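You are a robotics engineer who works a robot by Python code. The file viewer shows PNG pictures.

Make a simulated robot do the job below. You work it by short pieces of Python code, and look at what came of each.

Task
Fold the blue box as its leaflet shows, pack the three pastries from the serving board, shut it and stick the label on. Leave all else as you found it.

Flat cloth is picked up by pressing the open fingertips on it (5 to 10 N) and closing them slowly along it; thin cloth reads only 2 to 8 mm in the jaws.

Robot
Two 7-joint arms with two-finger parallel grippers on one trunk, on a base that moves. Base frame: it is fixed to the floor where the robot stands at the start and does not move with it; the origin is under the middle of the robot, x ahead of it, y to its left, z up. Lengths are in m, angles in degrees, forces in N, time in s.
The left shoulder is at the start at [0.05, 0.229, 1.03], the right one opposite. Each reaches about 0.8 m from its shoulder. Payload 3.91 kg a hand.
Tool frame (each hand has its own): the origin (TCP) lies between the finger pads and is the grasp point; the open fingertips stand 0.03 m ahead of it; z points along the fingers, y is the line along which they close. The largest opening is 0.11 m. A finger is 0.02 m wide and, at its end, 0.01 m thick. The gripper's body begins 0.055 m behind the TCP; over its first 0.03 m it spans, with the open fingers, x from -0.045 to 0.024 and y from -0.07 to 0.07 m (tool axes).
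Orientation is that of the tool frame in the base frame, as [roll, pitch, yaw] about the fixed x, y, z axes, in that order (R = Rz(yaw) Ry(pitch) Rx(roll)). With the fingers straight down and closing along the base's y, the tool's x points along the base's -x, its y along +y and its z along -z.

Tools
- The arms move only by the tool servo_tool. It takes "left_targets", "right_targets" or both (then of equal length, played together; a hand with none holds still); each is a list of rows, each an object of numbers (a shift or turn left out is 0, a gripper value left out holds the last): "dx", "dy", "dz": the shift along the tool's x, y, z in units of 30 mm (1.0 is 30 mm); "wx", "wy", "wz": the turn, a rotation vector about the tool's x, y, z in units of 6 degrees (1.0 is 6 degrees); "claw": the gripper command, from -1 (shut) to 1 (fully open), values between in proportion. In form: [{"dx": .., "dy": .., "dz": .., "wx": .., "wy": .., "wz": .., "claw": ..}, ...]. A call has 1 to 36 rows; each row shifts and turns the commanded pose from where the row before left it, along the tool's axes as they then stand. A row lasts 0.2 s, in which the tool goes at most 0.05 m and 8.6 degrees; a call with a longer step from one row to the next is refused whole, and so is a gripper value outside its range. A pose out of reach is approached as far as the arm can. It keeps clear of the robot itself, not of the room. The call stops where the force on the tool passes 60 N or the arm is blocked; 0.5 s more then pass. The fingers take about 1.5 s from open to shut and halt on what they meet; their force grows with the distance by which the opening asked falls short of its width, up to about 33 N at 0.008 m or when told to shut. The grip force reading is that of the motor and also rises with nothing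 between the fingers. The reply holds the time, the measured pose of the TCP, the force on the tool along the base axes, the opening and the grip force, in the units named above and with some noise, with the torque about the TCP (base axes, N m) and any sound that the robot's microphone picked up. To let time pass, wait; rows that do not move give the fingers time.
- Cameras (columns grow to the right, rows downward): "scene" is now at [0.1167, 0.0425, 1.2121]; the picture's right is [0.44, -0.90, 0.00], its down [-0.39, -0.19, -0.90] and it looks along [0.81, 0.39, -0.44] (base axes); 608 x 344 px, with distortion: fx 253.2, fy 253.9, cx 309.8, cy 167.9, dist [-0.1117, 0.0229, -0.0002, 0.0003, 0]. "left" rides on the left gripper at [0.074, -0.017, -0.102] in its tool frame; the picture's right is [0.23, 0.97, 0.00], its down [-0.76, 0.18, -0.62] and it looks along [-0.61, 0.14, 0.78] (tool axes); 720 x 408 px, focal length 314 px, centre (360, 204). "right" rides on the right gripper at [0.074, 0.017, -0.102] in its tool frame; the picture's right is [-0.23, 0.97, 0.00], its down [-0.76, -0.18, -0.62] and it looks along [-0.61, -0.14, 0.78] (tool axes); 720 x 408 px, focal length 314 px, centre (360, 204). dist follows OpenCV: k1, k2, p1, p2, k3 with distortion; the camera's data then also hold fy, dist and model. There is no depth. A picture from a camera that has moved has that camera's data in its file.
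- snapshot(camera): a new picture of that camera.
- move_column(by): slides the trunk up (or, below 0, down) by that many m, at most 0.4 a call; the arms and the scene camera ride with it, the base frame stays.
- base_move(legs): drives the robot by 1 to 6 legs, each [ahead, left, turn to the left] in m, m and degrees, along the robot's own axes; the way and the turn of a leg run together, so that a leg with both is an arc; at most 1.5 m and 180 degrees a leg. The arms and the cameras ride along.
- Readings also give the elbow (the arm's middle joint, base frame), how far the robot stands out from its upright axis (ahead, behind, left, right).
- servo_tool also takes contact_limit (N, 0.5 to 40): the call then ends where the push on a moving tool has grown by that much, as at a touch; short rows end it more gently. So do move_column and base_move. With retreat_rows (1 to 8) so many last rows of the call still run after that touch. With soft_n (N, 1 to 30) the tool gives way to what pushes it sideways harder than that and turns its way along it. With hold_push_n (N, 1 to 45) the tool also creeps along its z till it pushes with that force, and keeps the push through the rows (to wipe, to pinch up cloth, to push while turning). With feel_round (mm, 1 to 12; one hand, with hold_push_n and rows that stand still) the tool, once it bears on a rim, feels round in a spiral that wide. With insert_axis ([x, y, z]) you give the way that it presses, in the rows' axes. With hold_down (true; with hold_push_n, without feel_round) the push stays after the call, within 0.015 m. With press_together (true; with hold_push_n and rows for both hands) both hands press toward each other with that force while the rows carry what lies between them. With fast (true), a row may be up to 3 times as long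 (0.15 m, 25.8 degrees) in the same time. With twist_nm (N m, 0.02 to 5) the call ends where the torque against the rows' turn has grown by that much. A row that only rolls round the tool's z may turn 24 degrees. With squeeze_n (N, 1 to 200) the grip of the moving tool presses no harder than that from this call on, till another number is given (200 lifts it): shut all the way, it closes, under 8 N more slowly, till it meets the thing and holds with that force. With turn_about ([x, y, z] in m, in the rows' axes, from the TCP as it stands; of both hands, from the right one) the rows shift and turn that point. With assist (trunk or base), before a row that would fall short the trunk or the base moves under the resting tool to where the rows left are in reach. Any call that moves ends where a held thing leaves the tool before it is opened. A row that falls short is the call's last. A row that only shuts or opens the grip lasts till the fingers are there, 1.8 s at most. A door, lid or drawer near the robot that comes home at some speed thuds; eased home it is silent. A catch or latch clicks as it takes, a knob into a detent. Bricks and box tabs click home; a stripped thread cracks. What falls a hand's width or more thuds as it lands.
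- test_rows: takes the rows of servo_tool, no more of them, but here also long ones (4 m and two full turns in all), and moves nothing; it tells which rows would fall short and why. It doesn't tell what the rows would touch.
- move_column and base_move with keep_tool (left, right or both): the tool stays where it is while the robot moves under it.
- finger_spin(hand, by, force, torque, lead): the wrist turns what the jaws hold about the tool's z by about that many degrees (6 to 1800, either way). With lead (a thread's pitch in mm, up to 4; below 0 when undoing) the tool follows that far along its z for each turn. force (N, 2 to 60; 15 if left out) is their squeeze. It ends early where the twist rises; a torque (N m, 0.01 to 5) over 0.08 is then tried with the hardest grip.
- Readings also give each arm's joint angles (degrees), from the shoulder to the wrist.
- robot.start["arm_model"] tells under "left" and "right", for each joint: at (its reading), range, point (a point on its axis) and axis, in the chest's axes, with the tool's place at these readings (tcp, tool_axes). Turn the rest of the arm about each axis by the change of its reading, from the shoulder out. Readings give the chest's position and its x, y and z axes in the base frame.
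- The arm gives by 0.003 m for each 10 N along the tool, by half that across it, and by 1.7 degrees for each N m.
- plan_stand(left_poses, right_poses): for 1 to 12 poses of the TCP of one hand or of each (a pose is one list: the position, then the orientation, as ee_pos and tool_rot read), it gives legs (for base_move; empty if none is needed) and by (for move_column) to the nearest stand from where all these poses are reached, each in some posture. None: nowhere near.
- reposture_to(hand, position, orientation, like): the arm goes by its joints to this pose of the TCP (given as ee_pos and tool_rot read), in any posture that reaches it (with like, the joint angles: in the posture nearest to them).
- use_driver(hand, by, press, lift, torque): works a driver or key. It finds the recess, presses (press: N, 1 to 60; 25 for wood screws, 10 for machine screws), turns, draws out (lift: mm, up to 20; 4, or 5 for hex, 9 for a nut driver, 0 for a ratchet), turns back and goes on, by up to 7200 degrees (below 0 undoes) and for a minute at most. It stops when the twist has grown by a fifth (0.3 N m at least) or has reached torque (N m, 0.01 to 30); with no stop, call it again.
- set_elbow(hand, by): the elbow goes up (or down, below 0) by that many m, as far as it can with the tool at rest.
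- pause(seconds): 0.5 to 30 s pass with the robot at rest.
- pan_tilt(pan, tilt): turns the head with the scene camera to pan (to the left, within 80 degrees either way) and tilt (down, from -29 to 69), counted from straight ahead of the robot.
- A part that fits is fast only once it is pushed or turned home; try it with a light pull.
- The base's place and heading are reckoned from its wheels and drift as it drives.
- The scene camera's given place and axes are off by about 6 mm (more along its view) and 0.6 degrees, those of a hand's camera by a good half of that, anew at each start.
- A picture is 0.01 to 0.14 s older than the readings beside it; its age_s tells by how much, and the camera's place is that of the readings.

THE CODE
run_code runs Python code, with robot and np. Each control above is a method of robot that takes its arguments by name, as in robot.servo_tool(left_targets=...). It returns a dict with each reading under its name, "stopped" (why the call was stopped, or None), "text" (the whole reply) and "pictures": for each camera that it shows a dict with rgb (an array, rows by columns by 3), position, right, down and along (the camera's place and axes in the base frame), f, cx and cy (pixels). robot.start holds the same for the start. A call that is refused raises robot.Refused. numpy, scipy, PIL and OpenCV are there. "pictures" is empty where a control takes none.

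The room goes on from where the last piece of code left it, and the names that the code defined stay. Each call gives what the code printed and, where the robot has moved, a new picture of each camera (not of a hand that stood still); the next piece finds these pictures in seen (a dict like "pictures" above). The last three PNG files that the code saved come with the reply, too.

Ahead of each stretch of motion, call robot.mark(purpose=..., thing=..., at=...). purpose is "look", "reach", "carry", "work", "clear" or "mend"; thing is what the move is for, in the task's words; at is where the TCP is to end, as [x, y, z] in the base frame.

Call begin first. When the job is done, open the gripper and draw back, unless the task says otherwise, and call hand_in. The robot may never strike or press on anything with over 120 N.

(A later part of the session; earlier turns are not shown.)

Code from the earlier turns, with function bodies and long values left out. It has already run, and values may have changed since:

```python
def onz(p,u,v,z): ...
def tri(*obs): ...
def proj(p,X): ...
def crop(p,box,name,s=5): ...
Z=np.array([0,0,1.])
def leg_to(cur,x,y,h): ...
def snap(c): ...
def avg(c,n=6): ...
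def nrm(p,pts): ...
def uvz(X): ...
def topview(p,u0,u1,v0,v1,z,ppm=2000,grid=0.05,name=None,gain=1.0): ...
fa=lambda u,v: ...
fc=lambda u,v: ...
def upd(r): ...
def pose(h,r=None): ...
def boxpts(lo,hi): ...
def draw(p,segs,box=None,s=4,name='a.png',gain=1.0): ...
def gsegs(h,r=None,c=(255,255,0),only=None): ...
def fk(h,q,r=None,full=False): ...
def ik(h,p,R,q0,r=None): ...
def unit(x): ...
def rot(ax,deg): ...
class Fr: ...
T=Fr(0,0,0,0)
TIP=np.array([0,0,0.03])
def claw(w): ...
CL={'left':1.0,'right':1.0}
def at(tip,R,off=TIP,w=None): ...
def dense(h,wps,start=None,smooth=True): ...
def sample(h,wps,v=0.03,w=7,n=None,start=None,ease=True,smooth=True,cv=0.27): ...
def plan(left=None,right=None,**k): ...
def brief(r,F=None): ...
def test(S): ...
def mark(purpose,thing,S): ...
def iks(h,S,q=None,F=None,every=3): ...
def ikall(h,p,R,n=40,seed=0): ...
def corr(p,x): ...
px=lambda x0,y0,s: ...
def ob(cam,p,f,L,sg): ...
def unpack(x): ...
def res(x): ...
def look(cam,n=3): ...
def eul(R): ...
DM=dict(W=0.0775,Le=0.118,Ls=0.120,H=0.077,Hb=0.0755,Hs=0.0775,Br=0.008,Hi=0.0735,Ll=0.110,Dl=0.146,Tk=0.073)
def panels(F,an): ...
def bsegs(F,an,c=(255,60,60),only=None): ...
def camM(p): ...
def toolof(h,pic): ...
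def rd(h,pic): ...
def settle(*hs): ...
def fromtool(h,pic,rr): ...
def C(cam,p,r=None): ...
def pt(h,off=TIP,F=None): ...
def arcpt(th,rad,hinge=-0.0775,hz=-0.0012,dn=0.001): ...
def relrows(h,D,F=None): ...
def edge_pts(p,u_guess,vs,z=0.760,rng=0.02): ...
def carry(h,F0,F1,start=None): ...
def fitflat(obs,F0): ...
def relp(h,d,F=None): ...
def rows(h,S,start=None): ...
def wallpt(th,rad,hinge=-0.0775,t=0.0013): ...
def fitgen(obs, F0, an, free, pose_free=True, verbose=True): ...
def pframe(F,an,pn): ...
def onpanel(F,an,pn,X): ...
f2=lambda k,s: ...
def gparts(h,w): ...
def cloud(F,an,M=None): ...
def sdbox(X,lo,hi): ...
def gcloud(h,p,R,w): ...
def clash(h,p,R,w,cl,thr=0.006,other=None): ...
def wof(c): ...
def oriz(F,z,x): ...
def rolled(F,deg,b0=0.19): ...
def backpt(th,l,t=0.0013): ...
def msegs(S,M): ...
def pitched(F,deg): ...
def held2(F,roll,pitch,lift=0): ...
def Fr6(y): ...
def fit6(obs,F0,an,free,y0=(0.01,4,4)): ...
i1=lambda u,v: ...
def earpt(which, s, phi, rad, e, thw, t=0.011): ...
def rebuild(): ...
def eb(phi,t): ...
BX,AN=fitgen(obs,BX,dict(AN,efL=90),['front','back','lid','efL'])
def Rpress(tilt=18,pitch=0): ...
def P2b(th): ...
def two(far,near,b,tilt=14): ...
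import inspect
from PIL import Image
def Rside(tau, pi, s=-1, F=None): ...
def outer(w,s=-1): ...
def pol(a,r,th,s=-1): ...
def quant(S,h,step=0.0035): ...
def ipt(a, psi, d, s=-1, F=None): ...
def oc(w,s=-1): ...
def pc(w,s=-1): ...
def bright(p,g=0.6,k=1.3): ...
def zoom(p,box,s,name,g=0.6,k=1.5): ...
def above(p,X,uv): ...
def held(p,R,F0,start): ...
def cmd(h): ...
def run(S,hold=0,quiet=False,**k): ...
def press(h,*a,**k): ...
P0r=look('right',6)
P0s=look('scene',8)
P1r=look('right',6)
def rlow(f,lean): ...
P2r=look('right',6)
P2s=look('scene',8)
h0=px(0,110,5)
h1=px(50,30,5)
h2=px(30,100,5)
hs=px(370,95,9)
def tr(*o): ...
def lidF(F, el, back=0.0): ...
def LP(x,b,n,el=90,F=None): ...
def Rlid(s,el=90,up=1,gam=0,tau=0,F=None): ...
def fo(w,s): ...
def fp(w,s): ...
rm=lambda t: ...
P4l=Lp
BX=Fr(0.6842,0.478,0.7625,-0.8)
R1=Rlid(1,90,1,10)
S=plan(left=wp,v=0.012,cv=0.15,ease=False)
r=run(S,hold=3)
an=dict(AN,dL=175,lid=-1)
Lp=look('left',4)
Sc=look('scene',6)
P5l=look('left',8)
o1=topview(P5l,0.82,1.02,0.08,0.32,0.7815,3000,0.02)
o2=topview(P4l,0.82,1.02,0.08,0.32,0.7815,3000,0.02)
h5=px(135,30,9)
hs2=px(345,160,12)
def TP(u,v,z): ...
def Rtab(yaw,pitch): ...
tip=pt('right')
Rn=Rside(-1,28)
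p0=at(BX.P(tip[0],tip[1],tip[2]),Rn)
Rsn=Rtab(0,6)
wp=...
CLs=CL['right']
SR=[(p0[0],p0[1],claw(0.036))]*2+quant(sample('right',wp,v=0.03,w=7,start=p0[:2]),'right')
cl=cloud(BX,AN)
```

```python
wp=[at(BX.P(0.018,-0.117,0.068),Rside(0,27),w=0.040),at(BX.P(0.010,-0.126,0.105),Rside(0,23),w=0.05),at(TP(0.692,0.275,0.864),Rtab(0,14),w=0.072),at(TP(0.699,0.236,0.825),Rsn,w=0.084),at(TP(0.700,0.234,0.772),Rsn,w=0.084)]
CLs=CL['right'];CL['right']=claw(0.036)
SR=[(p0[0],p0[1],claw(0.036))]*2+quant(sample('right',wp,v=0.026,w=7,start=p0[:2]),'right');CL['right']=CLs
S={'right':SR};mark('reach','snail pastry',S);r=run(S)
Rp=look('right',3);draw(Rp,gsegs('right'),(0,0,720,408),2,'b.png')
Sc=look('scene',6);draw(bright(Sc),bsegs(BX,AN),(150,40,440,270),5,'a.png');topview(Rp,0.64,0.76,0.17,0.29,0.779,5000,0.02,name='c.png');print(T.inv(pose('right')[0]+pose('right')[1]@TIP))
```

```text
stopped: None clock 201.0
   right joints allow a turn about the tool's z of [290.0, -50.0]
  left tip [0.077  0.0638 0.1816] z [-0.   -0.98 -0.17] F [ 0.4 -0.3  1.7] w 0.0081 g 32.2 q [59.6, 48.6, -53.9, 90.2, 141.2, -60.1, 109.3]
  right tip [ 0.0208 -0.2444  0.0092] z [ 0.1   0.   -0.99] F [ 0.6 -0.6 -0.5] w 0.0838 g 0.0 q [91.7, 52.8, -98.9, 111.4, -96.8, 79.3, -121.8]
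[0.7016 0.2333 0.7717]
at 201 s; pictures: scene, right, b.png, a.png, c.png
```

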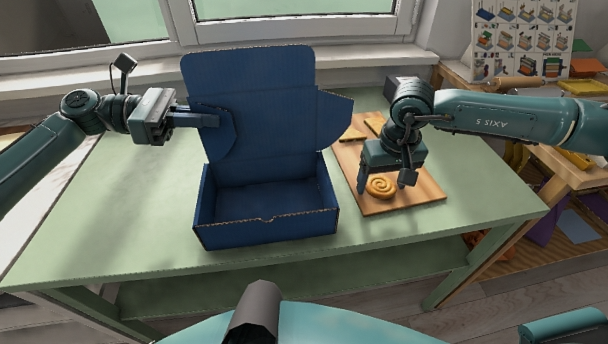

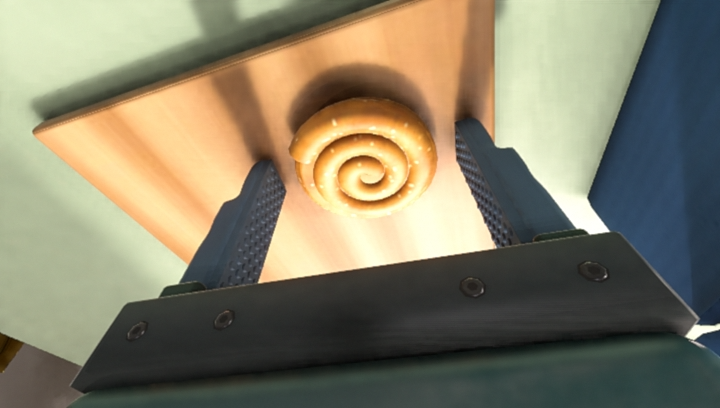

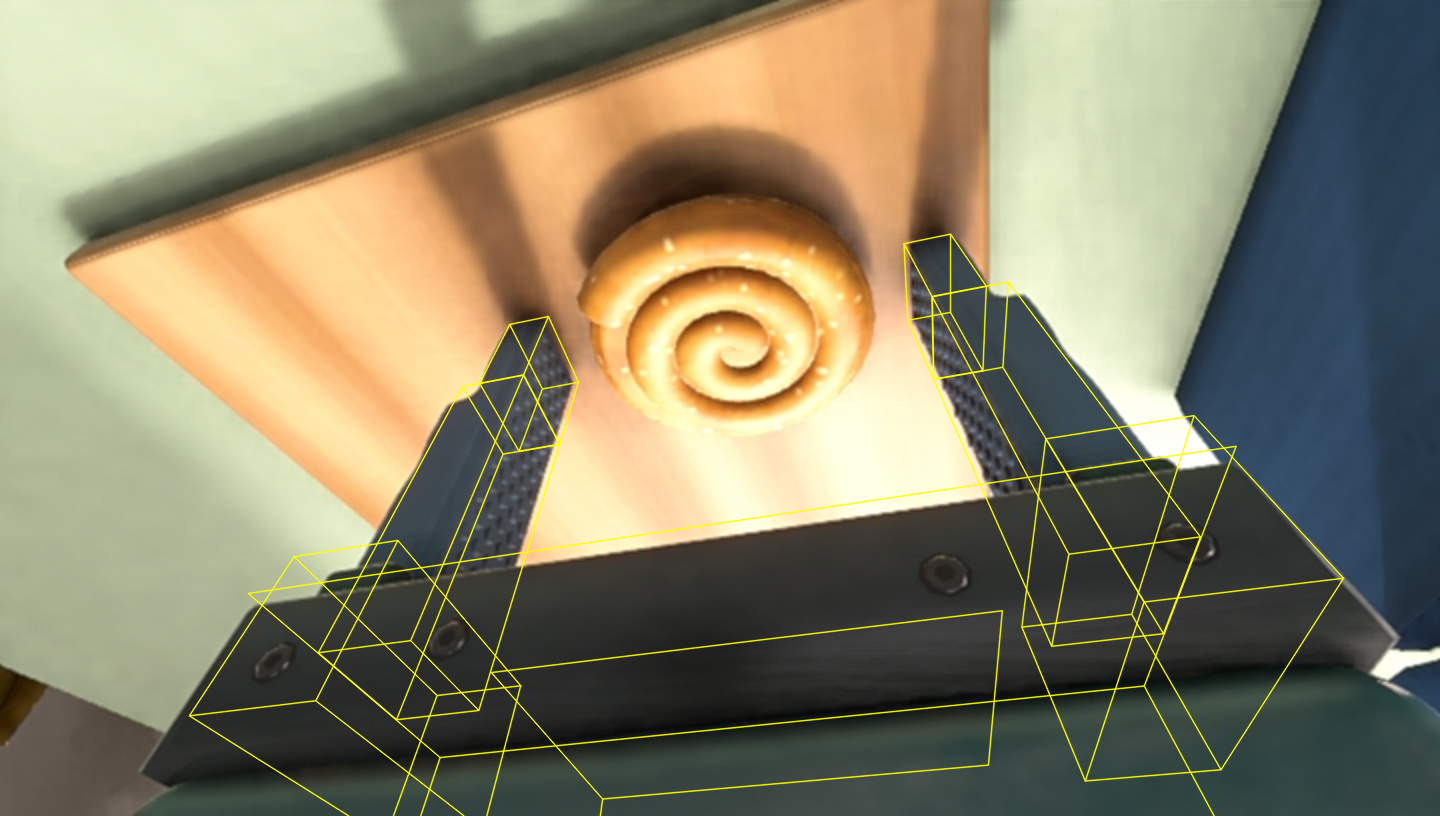

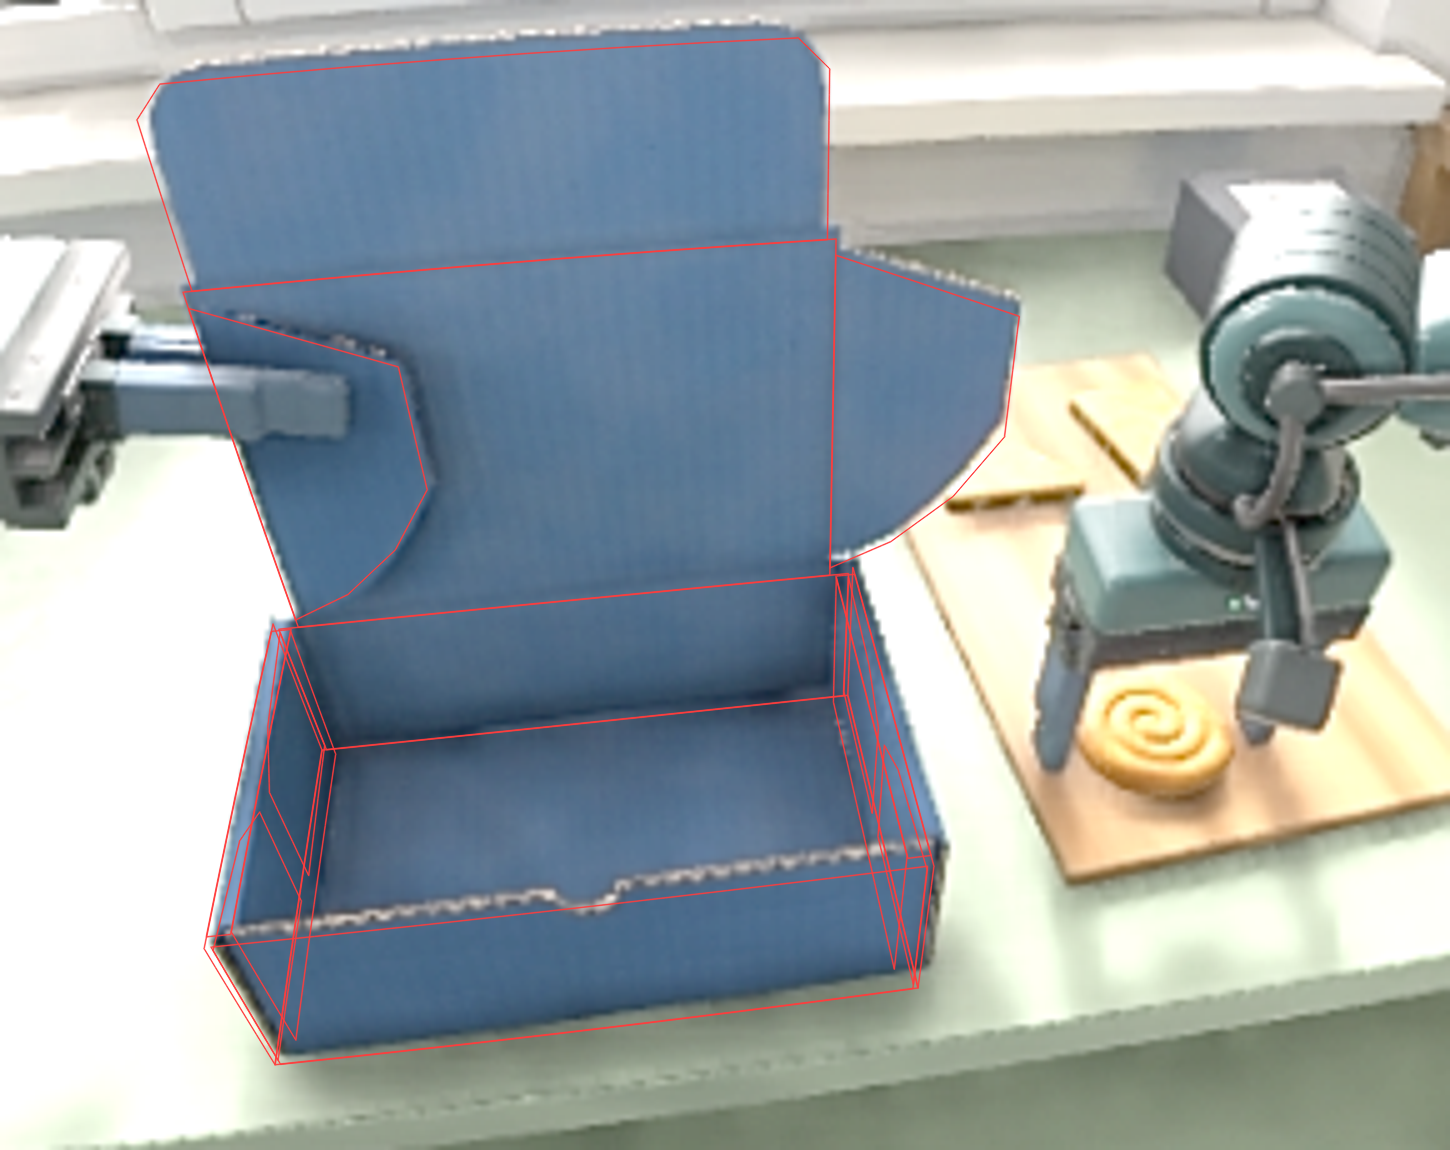

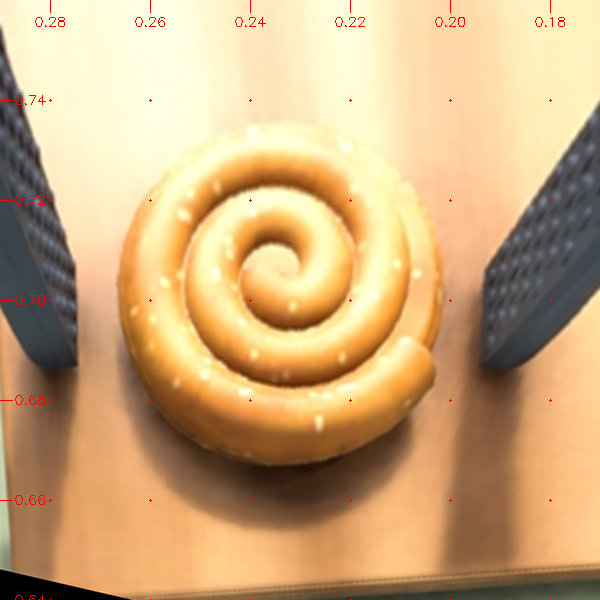

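```python
def grip(h,c,**k):
    r=upd(robot.servo_tool(**{h+'_targets':[dict(claw=c)]},**k));CL[h]=c;return r
robot.mark(purpose='reach',thing='snail pastry',at=[float(x) for x in pose('right')[0]])
r=grip('right',-1.0,squeeze_n=5);brief(r)
Sc=look('scene',8);draw(bright(Sc),[],(180,140,350,260),8,'a.png');Lp=look('left',4);draw(bright(Lp),bsegs(BX,AN),(300,60,560,300),5,'b.png')
```

```text
stopped: None clock 202.5
   left_mean force [0.09, -0.91, 3.69]
   right_mean force [0.03, -0.08, 0.04]
   right joints allow a turn about the tool's z of [290.0, -50.0]
  left tip [0.077  0.0638 0.1815] z [-0.   -0.98 -0.18] F [ 0.3 -0.6  4.2] w 0.0081 g 31.9 q [59.6, 48.6, -53.9, 90.1, 141.3, -60.2, 109.3]
  right tip [ 0.0199 -0.244   0.0099] z [ 0.11  0.   -0.99] F [-0.6  0.3 -0.7] w 0.0665 g 5.2 q [91.7, 52.9, -98.9, 111.7, -97.0, 79.2, -121.6]
at 203 s; pictures: scene, right, a.png, b.png
```

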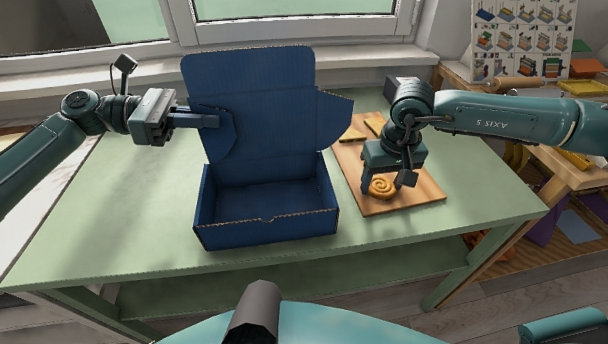

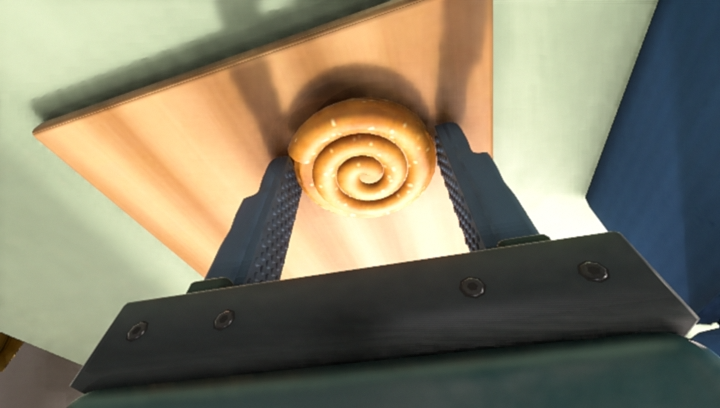

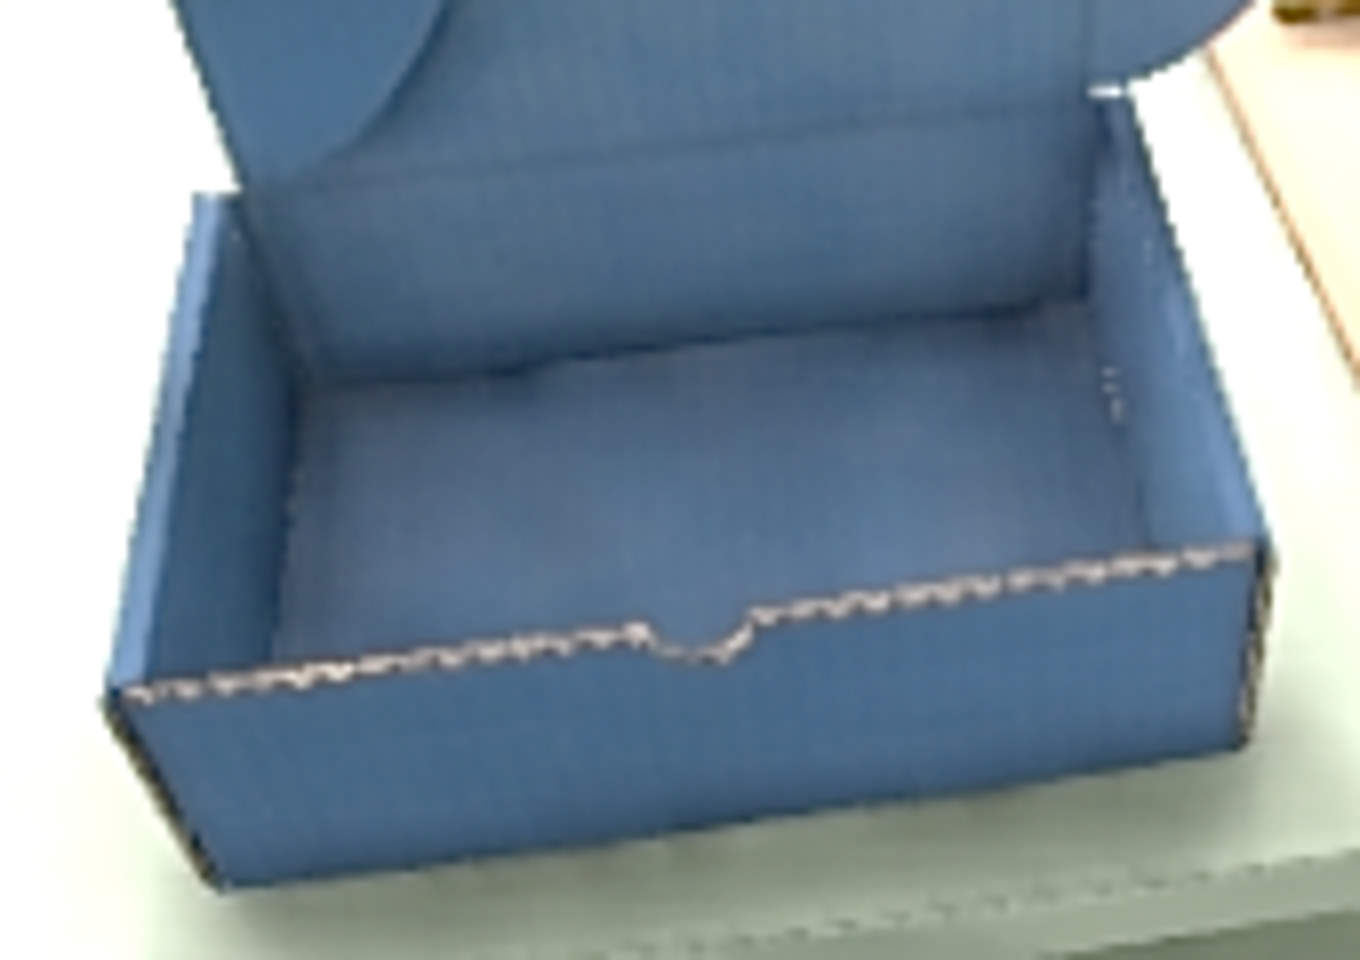

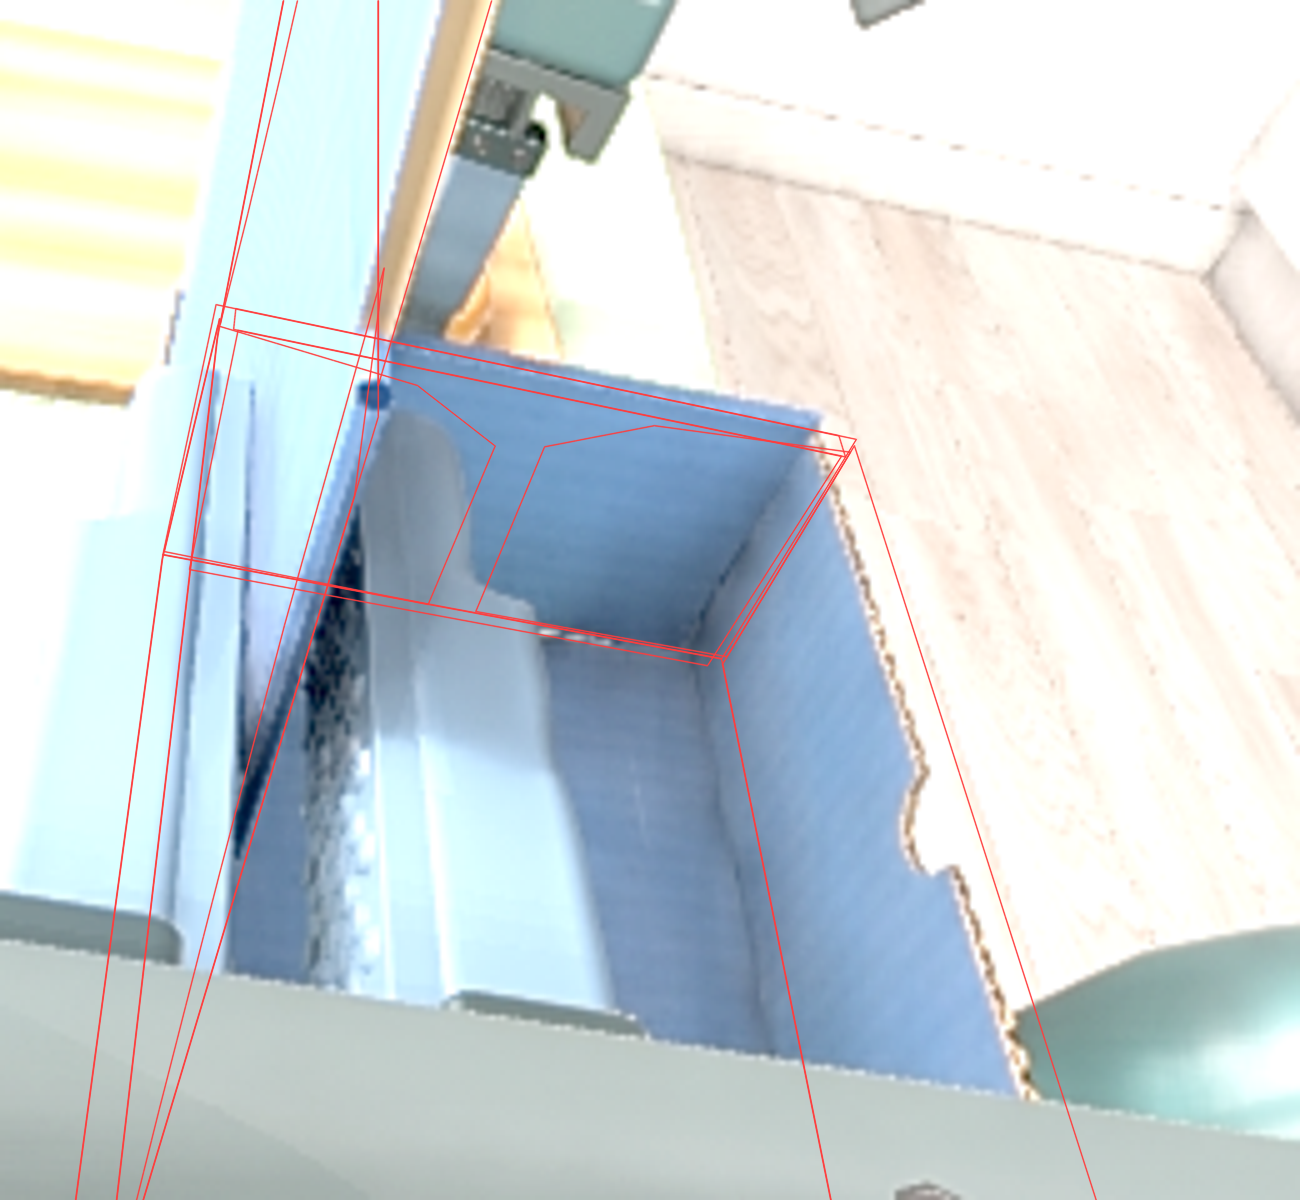

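```python
g8=px(180,140,8);gl=px(300,60,5)
obs=[(Sc,None,(-0.0789,0.1195,-0.0025),g8(218,888)),(Sc,None,(-0.0789,-0.1195,-0.0025),g8(1245,745)),(Sc,None,(0.076,0.1115,0),g8(300,390)),(Sc,None,(0.076,-0.1115,0),g8(1088,297)),
(Sc,None,(0.0775,0.1214,0.078),g8(197,193)),(Sc,None,(0.0775,-0.1214,0.078),g8(1130,97)),(Sc,None,(-0.0775,0.1214,0.078),g8(107,700)),(Sc,None,(-0.0775,-0.1214,0.078),g8(1275,545)),
(Lp,None,(-0.076,-0.1115,0),gl(695,648)),(Lp,None,(-0.0775,-0.1214,0.078),gl(822,415))]
F6,_=fit6(obs,BX,AN,[],y0=(0,0,0));BX,_=fitgen(obs,BX,AN,[])
for p,_,X,uv in obs: print(X,(proj(p,BX.P(*X))[0]-uv).round(1))
print(pt('left'),pose('left')[1].T@BX.M)
```

```text
[ 0.689   0.4748  0.6446  0.0014 -0.4483 -0.1747] {} rms 0.89
[0.6897 0.4745 0.5043] {} rms 0.94
(-0.0789, 0.1195, -0.0025) [1.3 1.4]
(-0.0789, -0.1195, -0.0025) [-0.6  1.6]
(0.076, 0.1115, 0) [1.4 0.2]
(0.076, -0.1115, 0) [0.1 0.1]
(0.0775, 0.1214, 0.078) [ 0.2 -0.6]
(0.0775, -0.1214, 0.078) [-0.  -1.6]
(-0.0775, 0.1214, 0.078) [-0.1  0.2]
(-0.0775, -0.1214, 0.078) [0.  0.4]
(-0.076, -0.1115, 0) [-1.1  2.6]
(-0.0775, -0.1214, 0.078) [-0.6 -0.3]
[0.0729 0.0656 0.1815] [[-0.0129 -0.1749  0.9845]
 [-0.9996  0.027  -0.0083]
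 [-0.0251 -0.9842 -0.1752]]
at 203 s; pictures: none, as the robot has not moved
```

```python
DM['Hs']=0.0785;AN.update(back=91,lid=0,front=90.5)
Rpl=Rside(0,6)
wp=[at(TP(0.698,0.238,0.815),Rsn),at(TP(0.684,0.285,0.868),Rsn),at(BX.P(-0.022,-0.10,0.112),Rpl),at(BX.P(-0.028,-0.025,0.085),Rpl),at(BX.P(-0.030,-0.012,0.035),Rpl),at(BX.P(-0.030,-0.012,0.0045),Rpl)]
S=plan(right=wp,v=0.028);cl=cloud(BX,AN);oth=gcloud('left',*pose('left'),0.008)
def objclear(X,cl):
    from scipy.spatial import cKDTree
    return {k:round(float(cKDTree(Y).query(X)[0].min()*1000)) for k,Y in cl.items() if cKDTree(Y).query(X)[0].min()<0.018 and k!='bottom'}
th=np.linspace(0,2*np.pi,24);p0_,R0_=pose('right')
snail=np.concatenate([np.stack([TP(0.701+0.034*np.cos(t),0.234+0.034*np.sin(t),z) for t in th]) for z in (0.768,0.785)]);sl=(snail-p0_)@R0_
for i,(p,R,c) in enumerate(S['right']): print(i,BX.inv(p+R@TIP).round(3),clash('right',p,R,0.067,cl,0.012,oth),objclear(p+sl@R.T,cl))
```

```text
0 [ 0.008 -0.241  0.02 ] {} {}
1 [ 0.007 -0.238  0.042] {} {}
2 [ 0.005 -0.232  0.065] {} {}
3 [ 0.    -0.216  0.088] {} {}
4 [-0.006 -0.195  0.104] {} {}
5 [-0.011 -0.174  0.108] {} {}
6 [-0.015 -0.149  0.11 ] {} {}
7 [-0.019 -0.122  0.112] {} {}
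8 [-0.022 -0.097  0.112] {} {}
9 [-0.025 -0.069  0.107] {} {}
10 [-0.027 -0.042  0.098] {} {}
11 [-0.028 -0.025  0.085] {} {'front': 17}
12 [-0.029 -0.016  0.064] {} {'front': 15}
13 [-0.03  -0.012  0.036] {} {'front': 15}
14 [-0.03  -0.012  0.014] {} {'front': 15}
15 [-0.03  -0.012  0.004] {'tip/bottom': 4, 'tip/table': 6} {'front': 15}
at 203 s; pictures: none, as the robot has not moved
```

```python
mark('carry','snail pastry',S);r=run(S)
Rp=look('right',3);draw(bright(Rp),bsegs(BX,AN),(0,0,720,408),2,'b.png')
```

```text
stopped: None clock 206.1
   right joints allow a turn about the tool's z of [270.0, -80.0]
  left tip [0.073  0.0656 0.1816] z [-0.03 -0.98 -0.17] F [0.6 0.5 4.3] w 0.0081 g 32.0 q [59.7, 48.6, -53.8, 90.1, 141.3, -60.2, 109.3]
  right tip [-0.0307 -0.0116  0.0056] z [ 0.1   0.   -0.99] F [ 0.2  0.4 -1.1] w 0.0661 g 5.6 q [92.6, 14.5, -100.0, 104.0, -95.7, 80.0, -91.5]
at 206 s; pictures: scene, right, b.png
```

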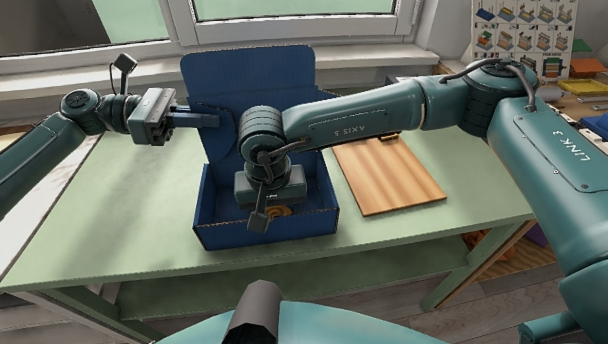

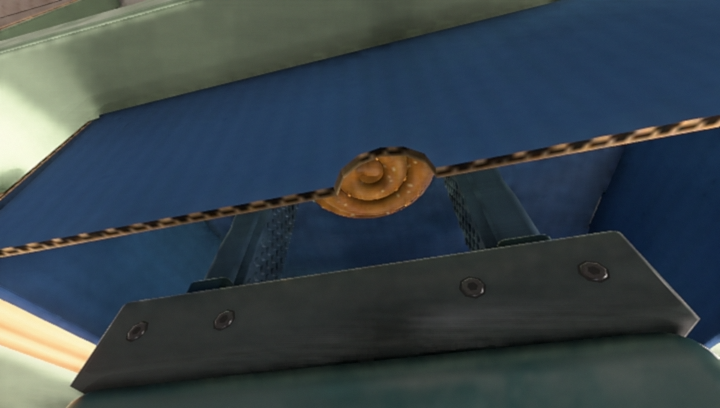

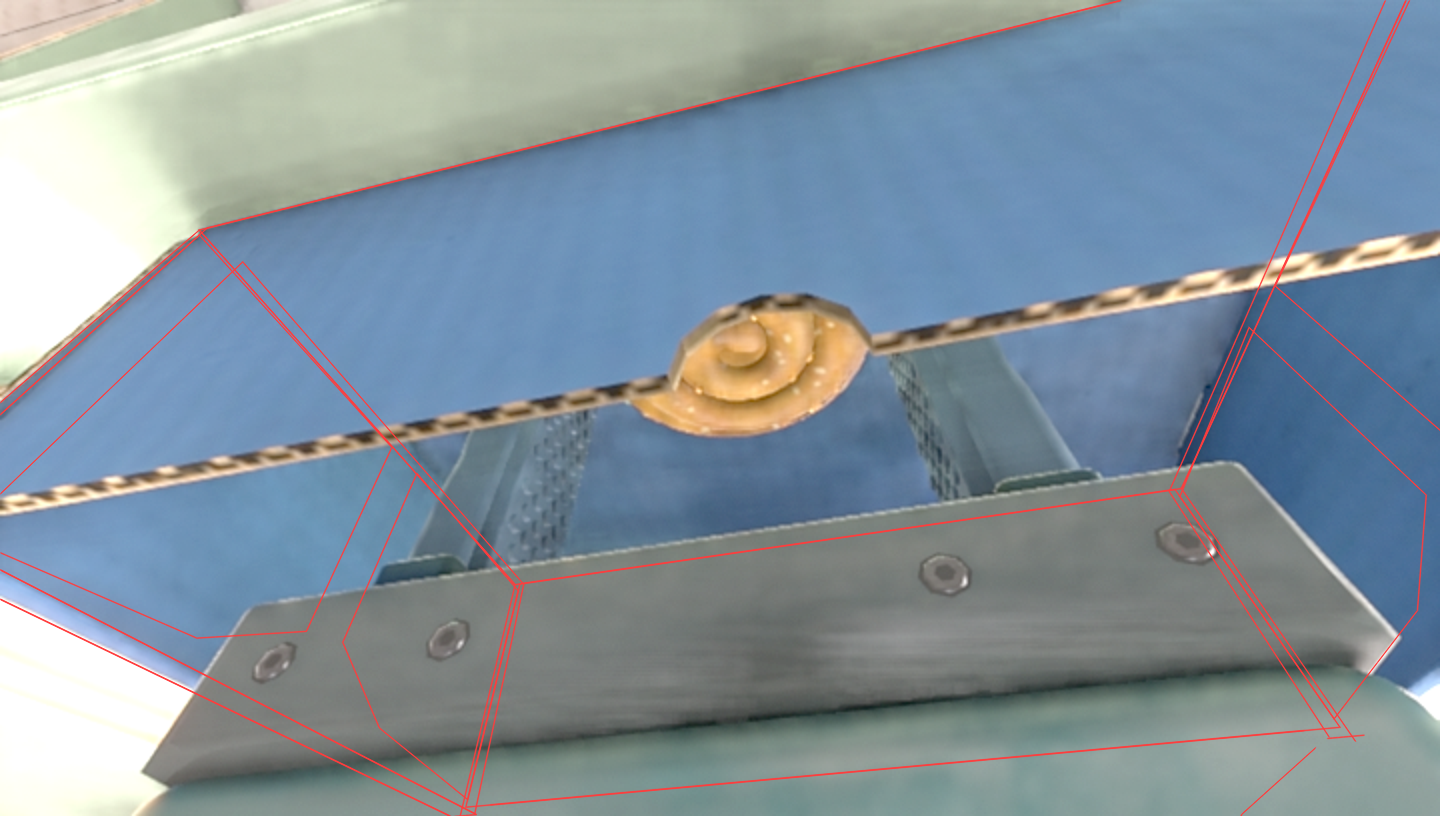

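```python
p,R=pose('right');robot.mark(purpose='clear',thing='snail pastry',at=[float(x) for x in p])
S={'right':[(p-0.001*Z,R,CL['right']),(p-0.001*Z,R,claw(0.077)),(p-0.001*Z,R,claw(0.077))]};r=run(S,quiet=True);print(r['right_width'],r['right_ft_force'],r['stopped'])
Rsl=Rtab(9.4,10);WS=0.072
wp=[at(BX.P(-0.028,-0.012,0.05),Rpl),at(BX.P(-0.022,-0.04,0.102),Rpl),at(BX.P(-0.015,-0.15,0.108),Rside(0,7)),at(TP(0.715,0.215,0.858),Rtab(3,8),w=0.077),at(TP(0.83,0.16,0.835),Rtab(8,10),w=WS),at(TP(0.904,0.152,0.805),Rsl,w=WS),at(TP(0.909,0.152,0.773),Rsl,w=WS)]
S=plan(right=wp,v=0.036);S['right']=quant(S['right'],'right')
for i,(p,R,c) in enumerate(S['right']): print(i,T.inv(p+R@TIP).round(3),round(wof(c),3),clash('right',p,R,wof(c),cl,0.016,oth))
iks('right',S['right']);test(S)
```

```text
0.0773 [0.0, -0.3, 0.3] None
0 [0.66  0.462 0.78 ] 0.077 {}
1 [0.662 0.462 0.808] 0.077 {}
2 [0.664 0.454 0.843] 0.077 {}
3 [0.668 0.433 0.865] 0.077 {}
4 [0.67  0.406 0.868] 0.077 {}
5 [0.67  0.371 0.87 ] 0.077 {}
6 [0.673 0.335 0.87 ] 0.077 {}
7 [0.683 0.303 0.87 ] 0.077 {}
8 [0.694 0.27  0.867] 0.077 {}
9 [0.706 0.239 0.862] 0.077 {}
10 [0.716 0.212 0.857] 0.077 {}
11 [0.737 0.192 0.853] 0.077 {}
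12 [0.768 0.177 0.847] 0.077 {}
13 [0.804 0.166 0.841] 0.073 {}
14 [0.836 0.159 0.833] 0.073 {}
15 [0.872 0.154 0.824] 0.073 {}
16 [0.901 0.152 0.81 ] 0.073 {}
17 [0.908 0.152 0.787] 0.073 {}
18 [0.909 0.152 0.773] 0.073 {'tip/table': 11}
0 [ 94.  15. -99. 104. -94.  81. -92.] err 0.0 0.0 elbow [0.61 0.17 1.04]
3 [102.  20. -92. 106. -85.  88. -97.] err 0.0 0.0 elbow [0.59 0.14 1.08]
6 [ 102.   38.  -92.  114.  -86.   89. -106.] err 0.0 0.0 elbow [0.55 0.05 1.08]
9 [ 101.   52.  -93.  111.  -88.   88. -125.] err 0.0 0.0 elbow [ 0.5  -0.01  1.06]
12 [  98.   54.  -94.   96.  -90.   84. -144.] err 0.0 0.0 elbow [ 0.5  -0.01  1.05]
15 [  94.   39.  -94.   64.  -89.   80. -165.] err 0.0 0.0 elbow [0.55 0.05 1.04]
17 [  89.   32.  -93.   49.  -90.   76. -172.] err 1.9 0.8 elbow [0.57 0.08 1.02]
18 [  88.   31.  -94.   49.  -90.   75. -172.] err 2.2 0.9 elbow [0.58 0.08 1.01]
right hand would fall short: row 18 (row 18: joint 7 at its end (1 is at the shoulder); short by 0.012 m and 0.0 degrees; another posture of the arm reaches the last pose; with assist the robot looks for a place from which the rows are in reach)
at 207 s; pictures: scene, right
```

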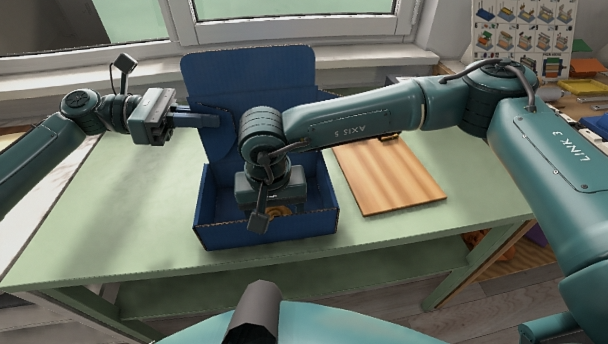

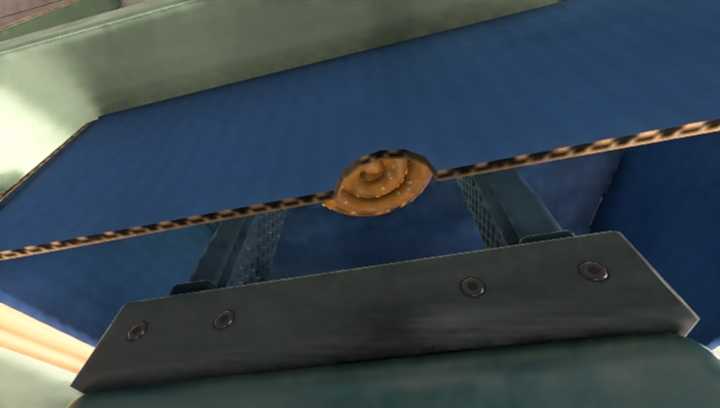

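```python
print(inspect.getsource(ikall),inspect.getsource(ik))
q0=np.array([94,39,-94,64,-89,80,-160.])
for nm,P,yaws in (('slab',TP(0.909,0.152,0.773),(9.4,)),('tri',TP(0.893,0.245,0.773),(32,-32,-90))):
    for yaw in yaws:
        for pi in (0,8,14,20,26):
            R=Rtab(yaw,pi);q,e,a=ik('right',P-R@TIP,R,q0+[0,0,0,0,0,0,9-yaw]);print(nm,yaw,pi,q.round(0),round(e,1),T.inv(fk('right',q,full=True)[2][3]).round(2))
```

```text
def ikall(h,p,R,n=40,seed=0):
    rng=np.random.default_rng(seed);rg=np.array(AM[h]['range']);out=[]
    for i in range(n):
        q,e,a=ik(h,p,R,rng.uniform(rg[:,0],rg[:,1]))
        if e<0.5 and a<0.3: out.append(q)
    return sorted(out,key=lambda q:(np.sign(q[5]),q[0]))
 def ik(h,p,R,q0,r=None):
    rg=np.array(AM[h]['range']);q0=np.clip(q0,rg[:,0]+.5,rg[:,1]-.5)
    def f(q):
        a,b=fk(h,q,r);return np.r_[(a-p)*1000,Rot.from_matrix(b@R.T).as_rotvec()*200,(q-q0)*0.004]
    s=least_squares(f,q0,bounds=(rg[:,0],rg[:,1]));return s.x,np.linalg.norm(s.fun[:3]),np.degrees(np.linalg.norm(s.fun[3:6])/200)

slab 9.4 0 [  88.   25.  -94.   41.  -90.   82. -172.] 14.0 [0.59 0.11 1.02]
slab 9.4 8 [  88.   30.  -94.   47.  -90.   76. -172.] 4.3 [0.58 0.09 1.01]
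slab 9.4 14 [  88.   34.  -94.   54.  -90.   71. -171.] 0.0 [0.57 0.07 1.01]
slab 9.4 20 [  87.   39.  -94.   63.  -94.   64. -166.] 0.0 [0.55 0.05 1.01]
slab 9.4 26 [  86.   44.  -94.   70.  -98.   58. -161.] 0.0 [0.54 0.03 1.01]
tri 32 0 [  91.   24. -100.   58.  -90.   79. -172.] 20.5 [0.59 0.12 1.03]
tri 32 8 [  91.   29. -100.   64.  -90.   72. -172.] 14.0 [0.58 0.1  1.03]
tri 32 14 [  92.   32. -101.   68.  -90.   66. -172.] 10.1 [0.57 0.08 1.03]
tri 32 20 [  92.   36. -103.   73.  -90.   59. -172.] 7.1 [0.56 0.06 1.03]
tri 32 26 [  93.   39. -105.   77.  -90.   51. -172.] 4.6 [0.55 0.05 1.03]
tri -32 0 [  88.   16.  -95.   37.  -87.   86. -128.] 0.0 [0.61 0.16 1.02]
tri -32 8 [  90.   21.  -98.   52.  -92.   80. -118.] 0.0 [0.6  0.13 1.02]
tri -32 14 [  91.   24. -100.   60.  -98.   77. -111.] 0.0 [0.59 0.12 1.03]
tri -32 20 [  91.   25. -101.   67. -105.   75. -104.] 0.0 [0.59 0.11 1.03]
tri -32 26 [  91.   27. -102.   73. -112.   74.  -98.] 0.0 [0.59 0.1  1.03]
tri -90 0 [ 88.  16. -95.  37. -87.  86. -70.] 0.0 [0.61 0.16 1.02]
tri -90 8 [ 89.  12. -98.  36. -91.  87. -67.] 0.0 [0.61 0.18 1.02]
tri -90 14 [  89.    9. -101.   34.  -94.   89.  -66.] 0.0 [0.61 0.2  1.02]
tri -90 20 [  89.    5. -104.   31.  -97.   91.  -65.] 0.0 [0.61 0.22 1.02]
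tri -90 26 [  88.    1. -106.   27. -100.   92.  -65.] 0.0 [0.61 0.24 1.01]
at 207 s; pictures: none, as the robot has not moved
```

```python
Rsl=Rtab(6,13)
wp=[at(BX.P(-0.028,-0.012,0.05),Rpl),at(BX.P(-0.022,-0.04,0.102),Rpl),at(BX.P(-0.015,-0.15,0.108),Rside(0,8)),at(TP(0.715,0.215,0.858),Rtab(2,10),w=0.077),at(TP(0.83,0.16,0.835),Rtab(5,13),w=WS),at(TP(0.904,0.152,0.805),Rsl,w=WS),at(TP(0.909,0.152,0.773),Rsl,w=WS)]
S=plan(right=wp,v=0.036);S['right']=quant(S['right'],'right')
t=robot.test_rows(right_targets=rows('right',S['right']))['text'];print(t)
if t.startswith('every row'):
    mark('reach','oblong pastry',S);r=run(S)
    Rp=look('right',3);topview(Rp,0.84,0.98,0.08,0.30,0.783,5000,0.02,name='c.png');print(T.inv(pose('right')[0]+pose('right')[1]@TIP))
    Sc=look('scene',6);draw(bright(Sc),bsegs(BX,AN),(180,140,350,260),8,'a.png')
```

```text
every row is in reach
stopped: None clock 211.2
   right joints allow a turn about the tool's z of [340.0, 0.0]
  left tip [0.0731 0.0657 0.1816] z [-0.02 -0.98 -0.17] F [-0.5 -0.5  3.2] w 0.0081 g 31.7 q [59.7, 48.6, -53.8, 90.1, 141.3, -60.2, 109.4]
  right tip [ 0.2163 -0.3256  0.011 ] z [ 0.22  0.01 -0.98] F [-0.3 -0.3 -0.3] w 0.0724 g 0.2 q [87.7, 33.0, -93.9, 52.5, -91.6, 72.4, -167.0]
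[0.9089 0.1508 0.7735]
at 211 s; pictures: scene, right, c.png, a.png
```

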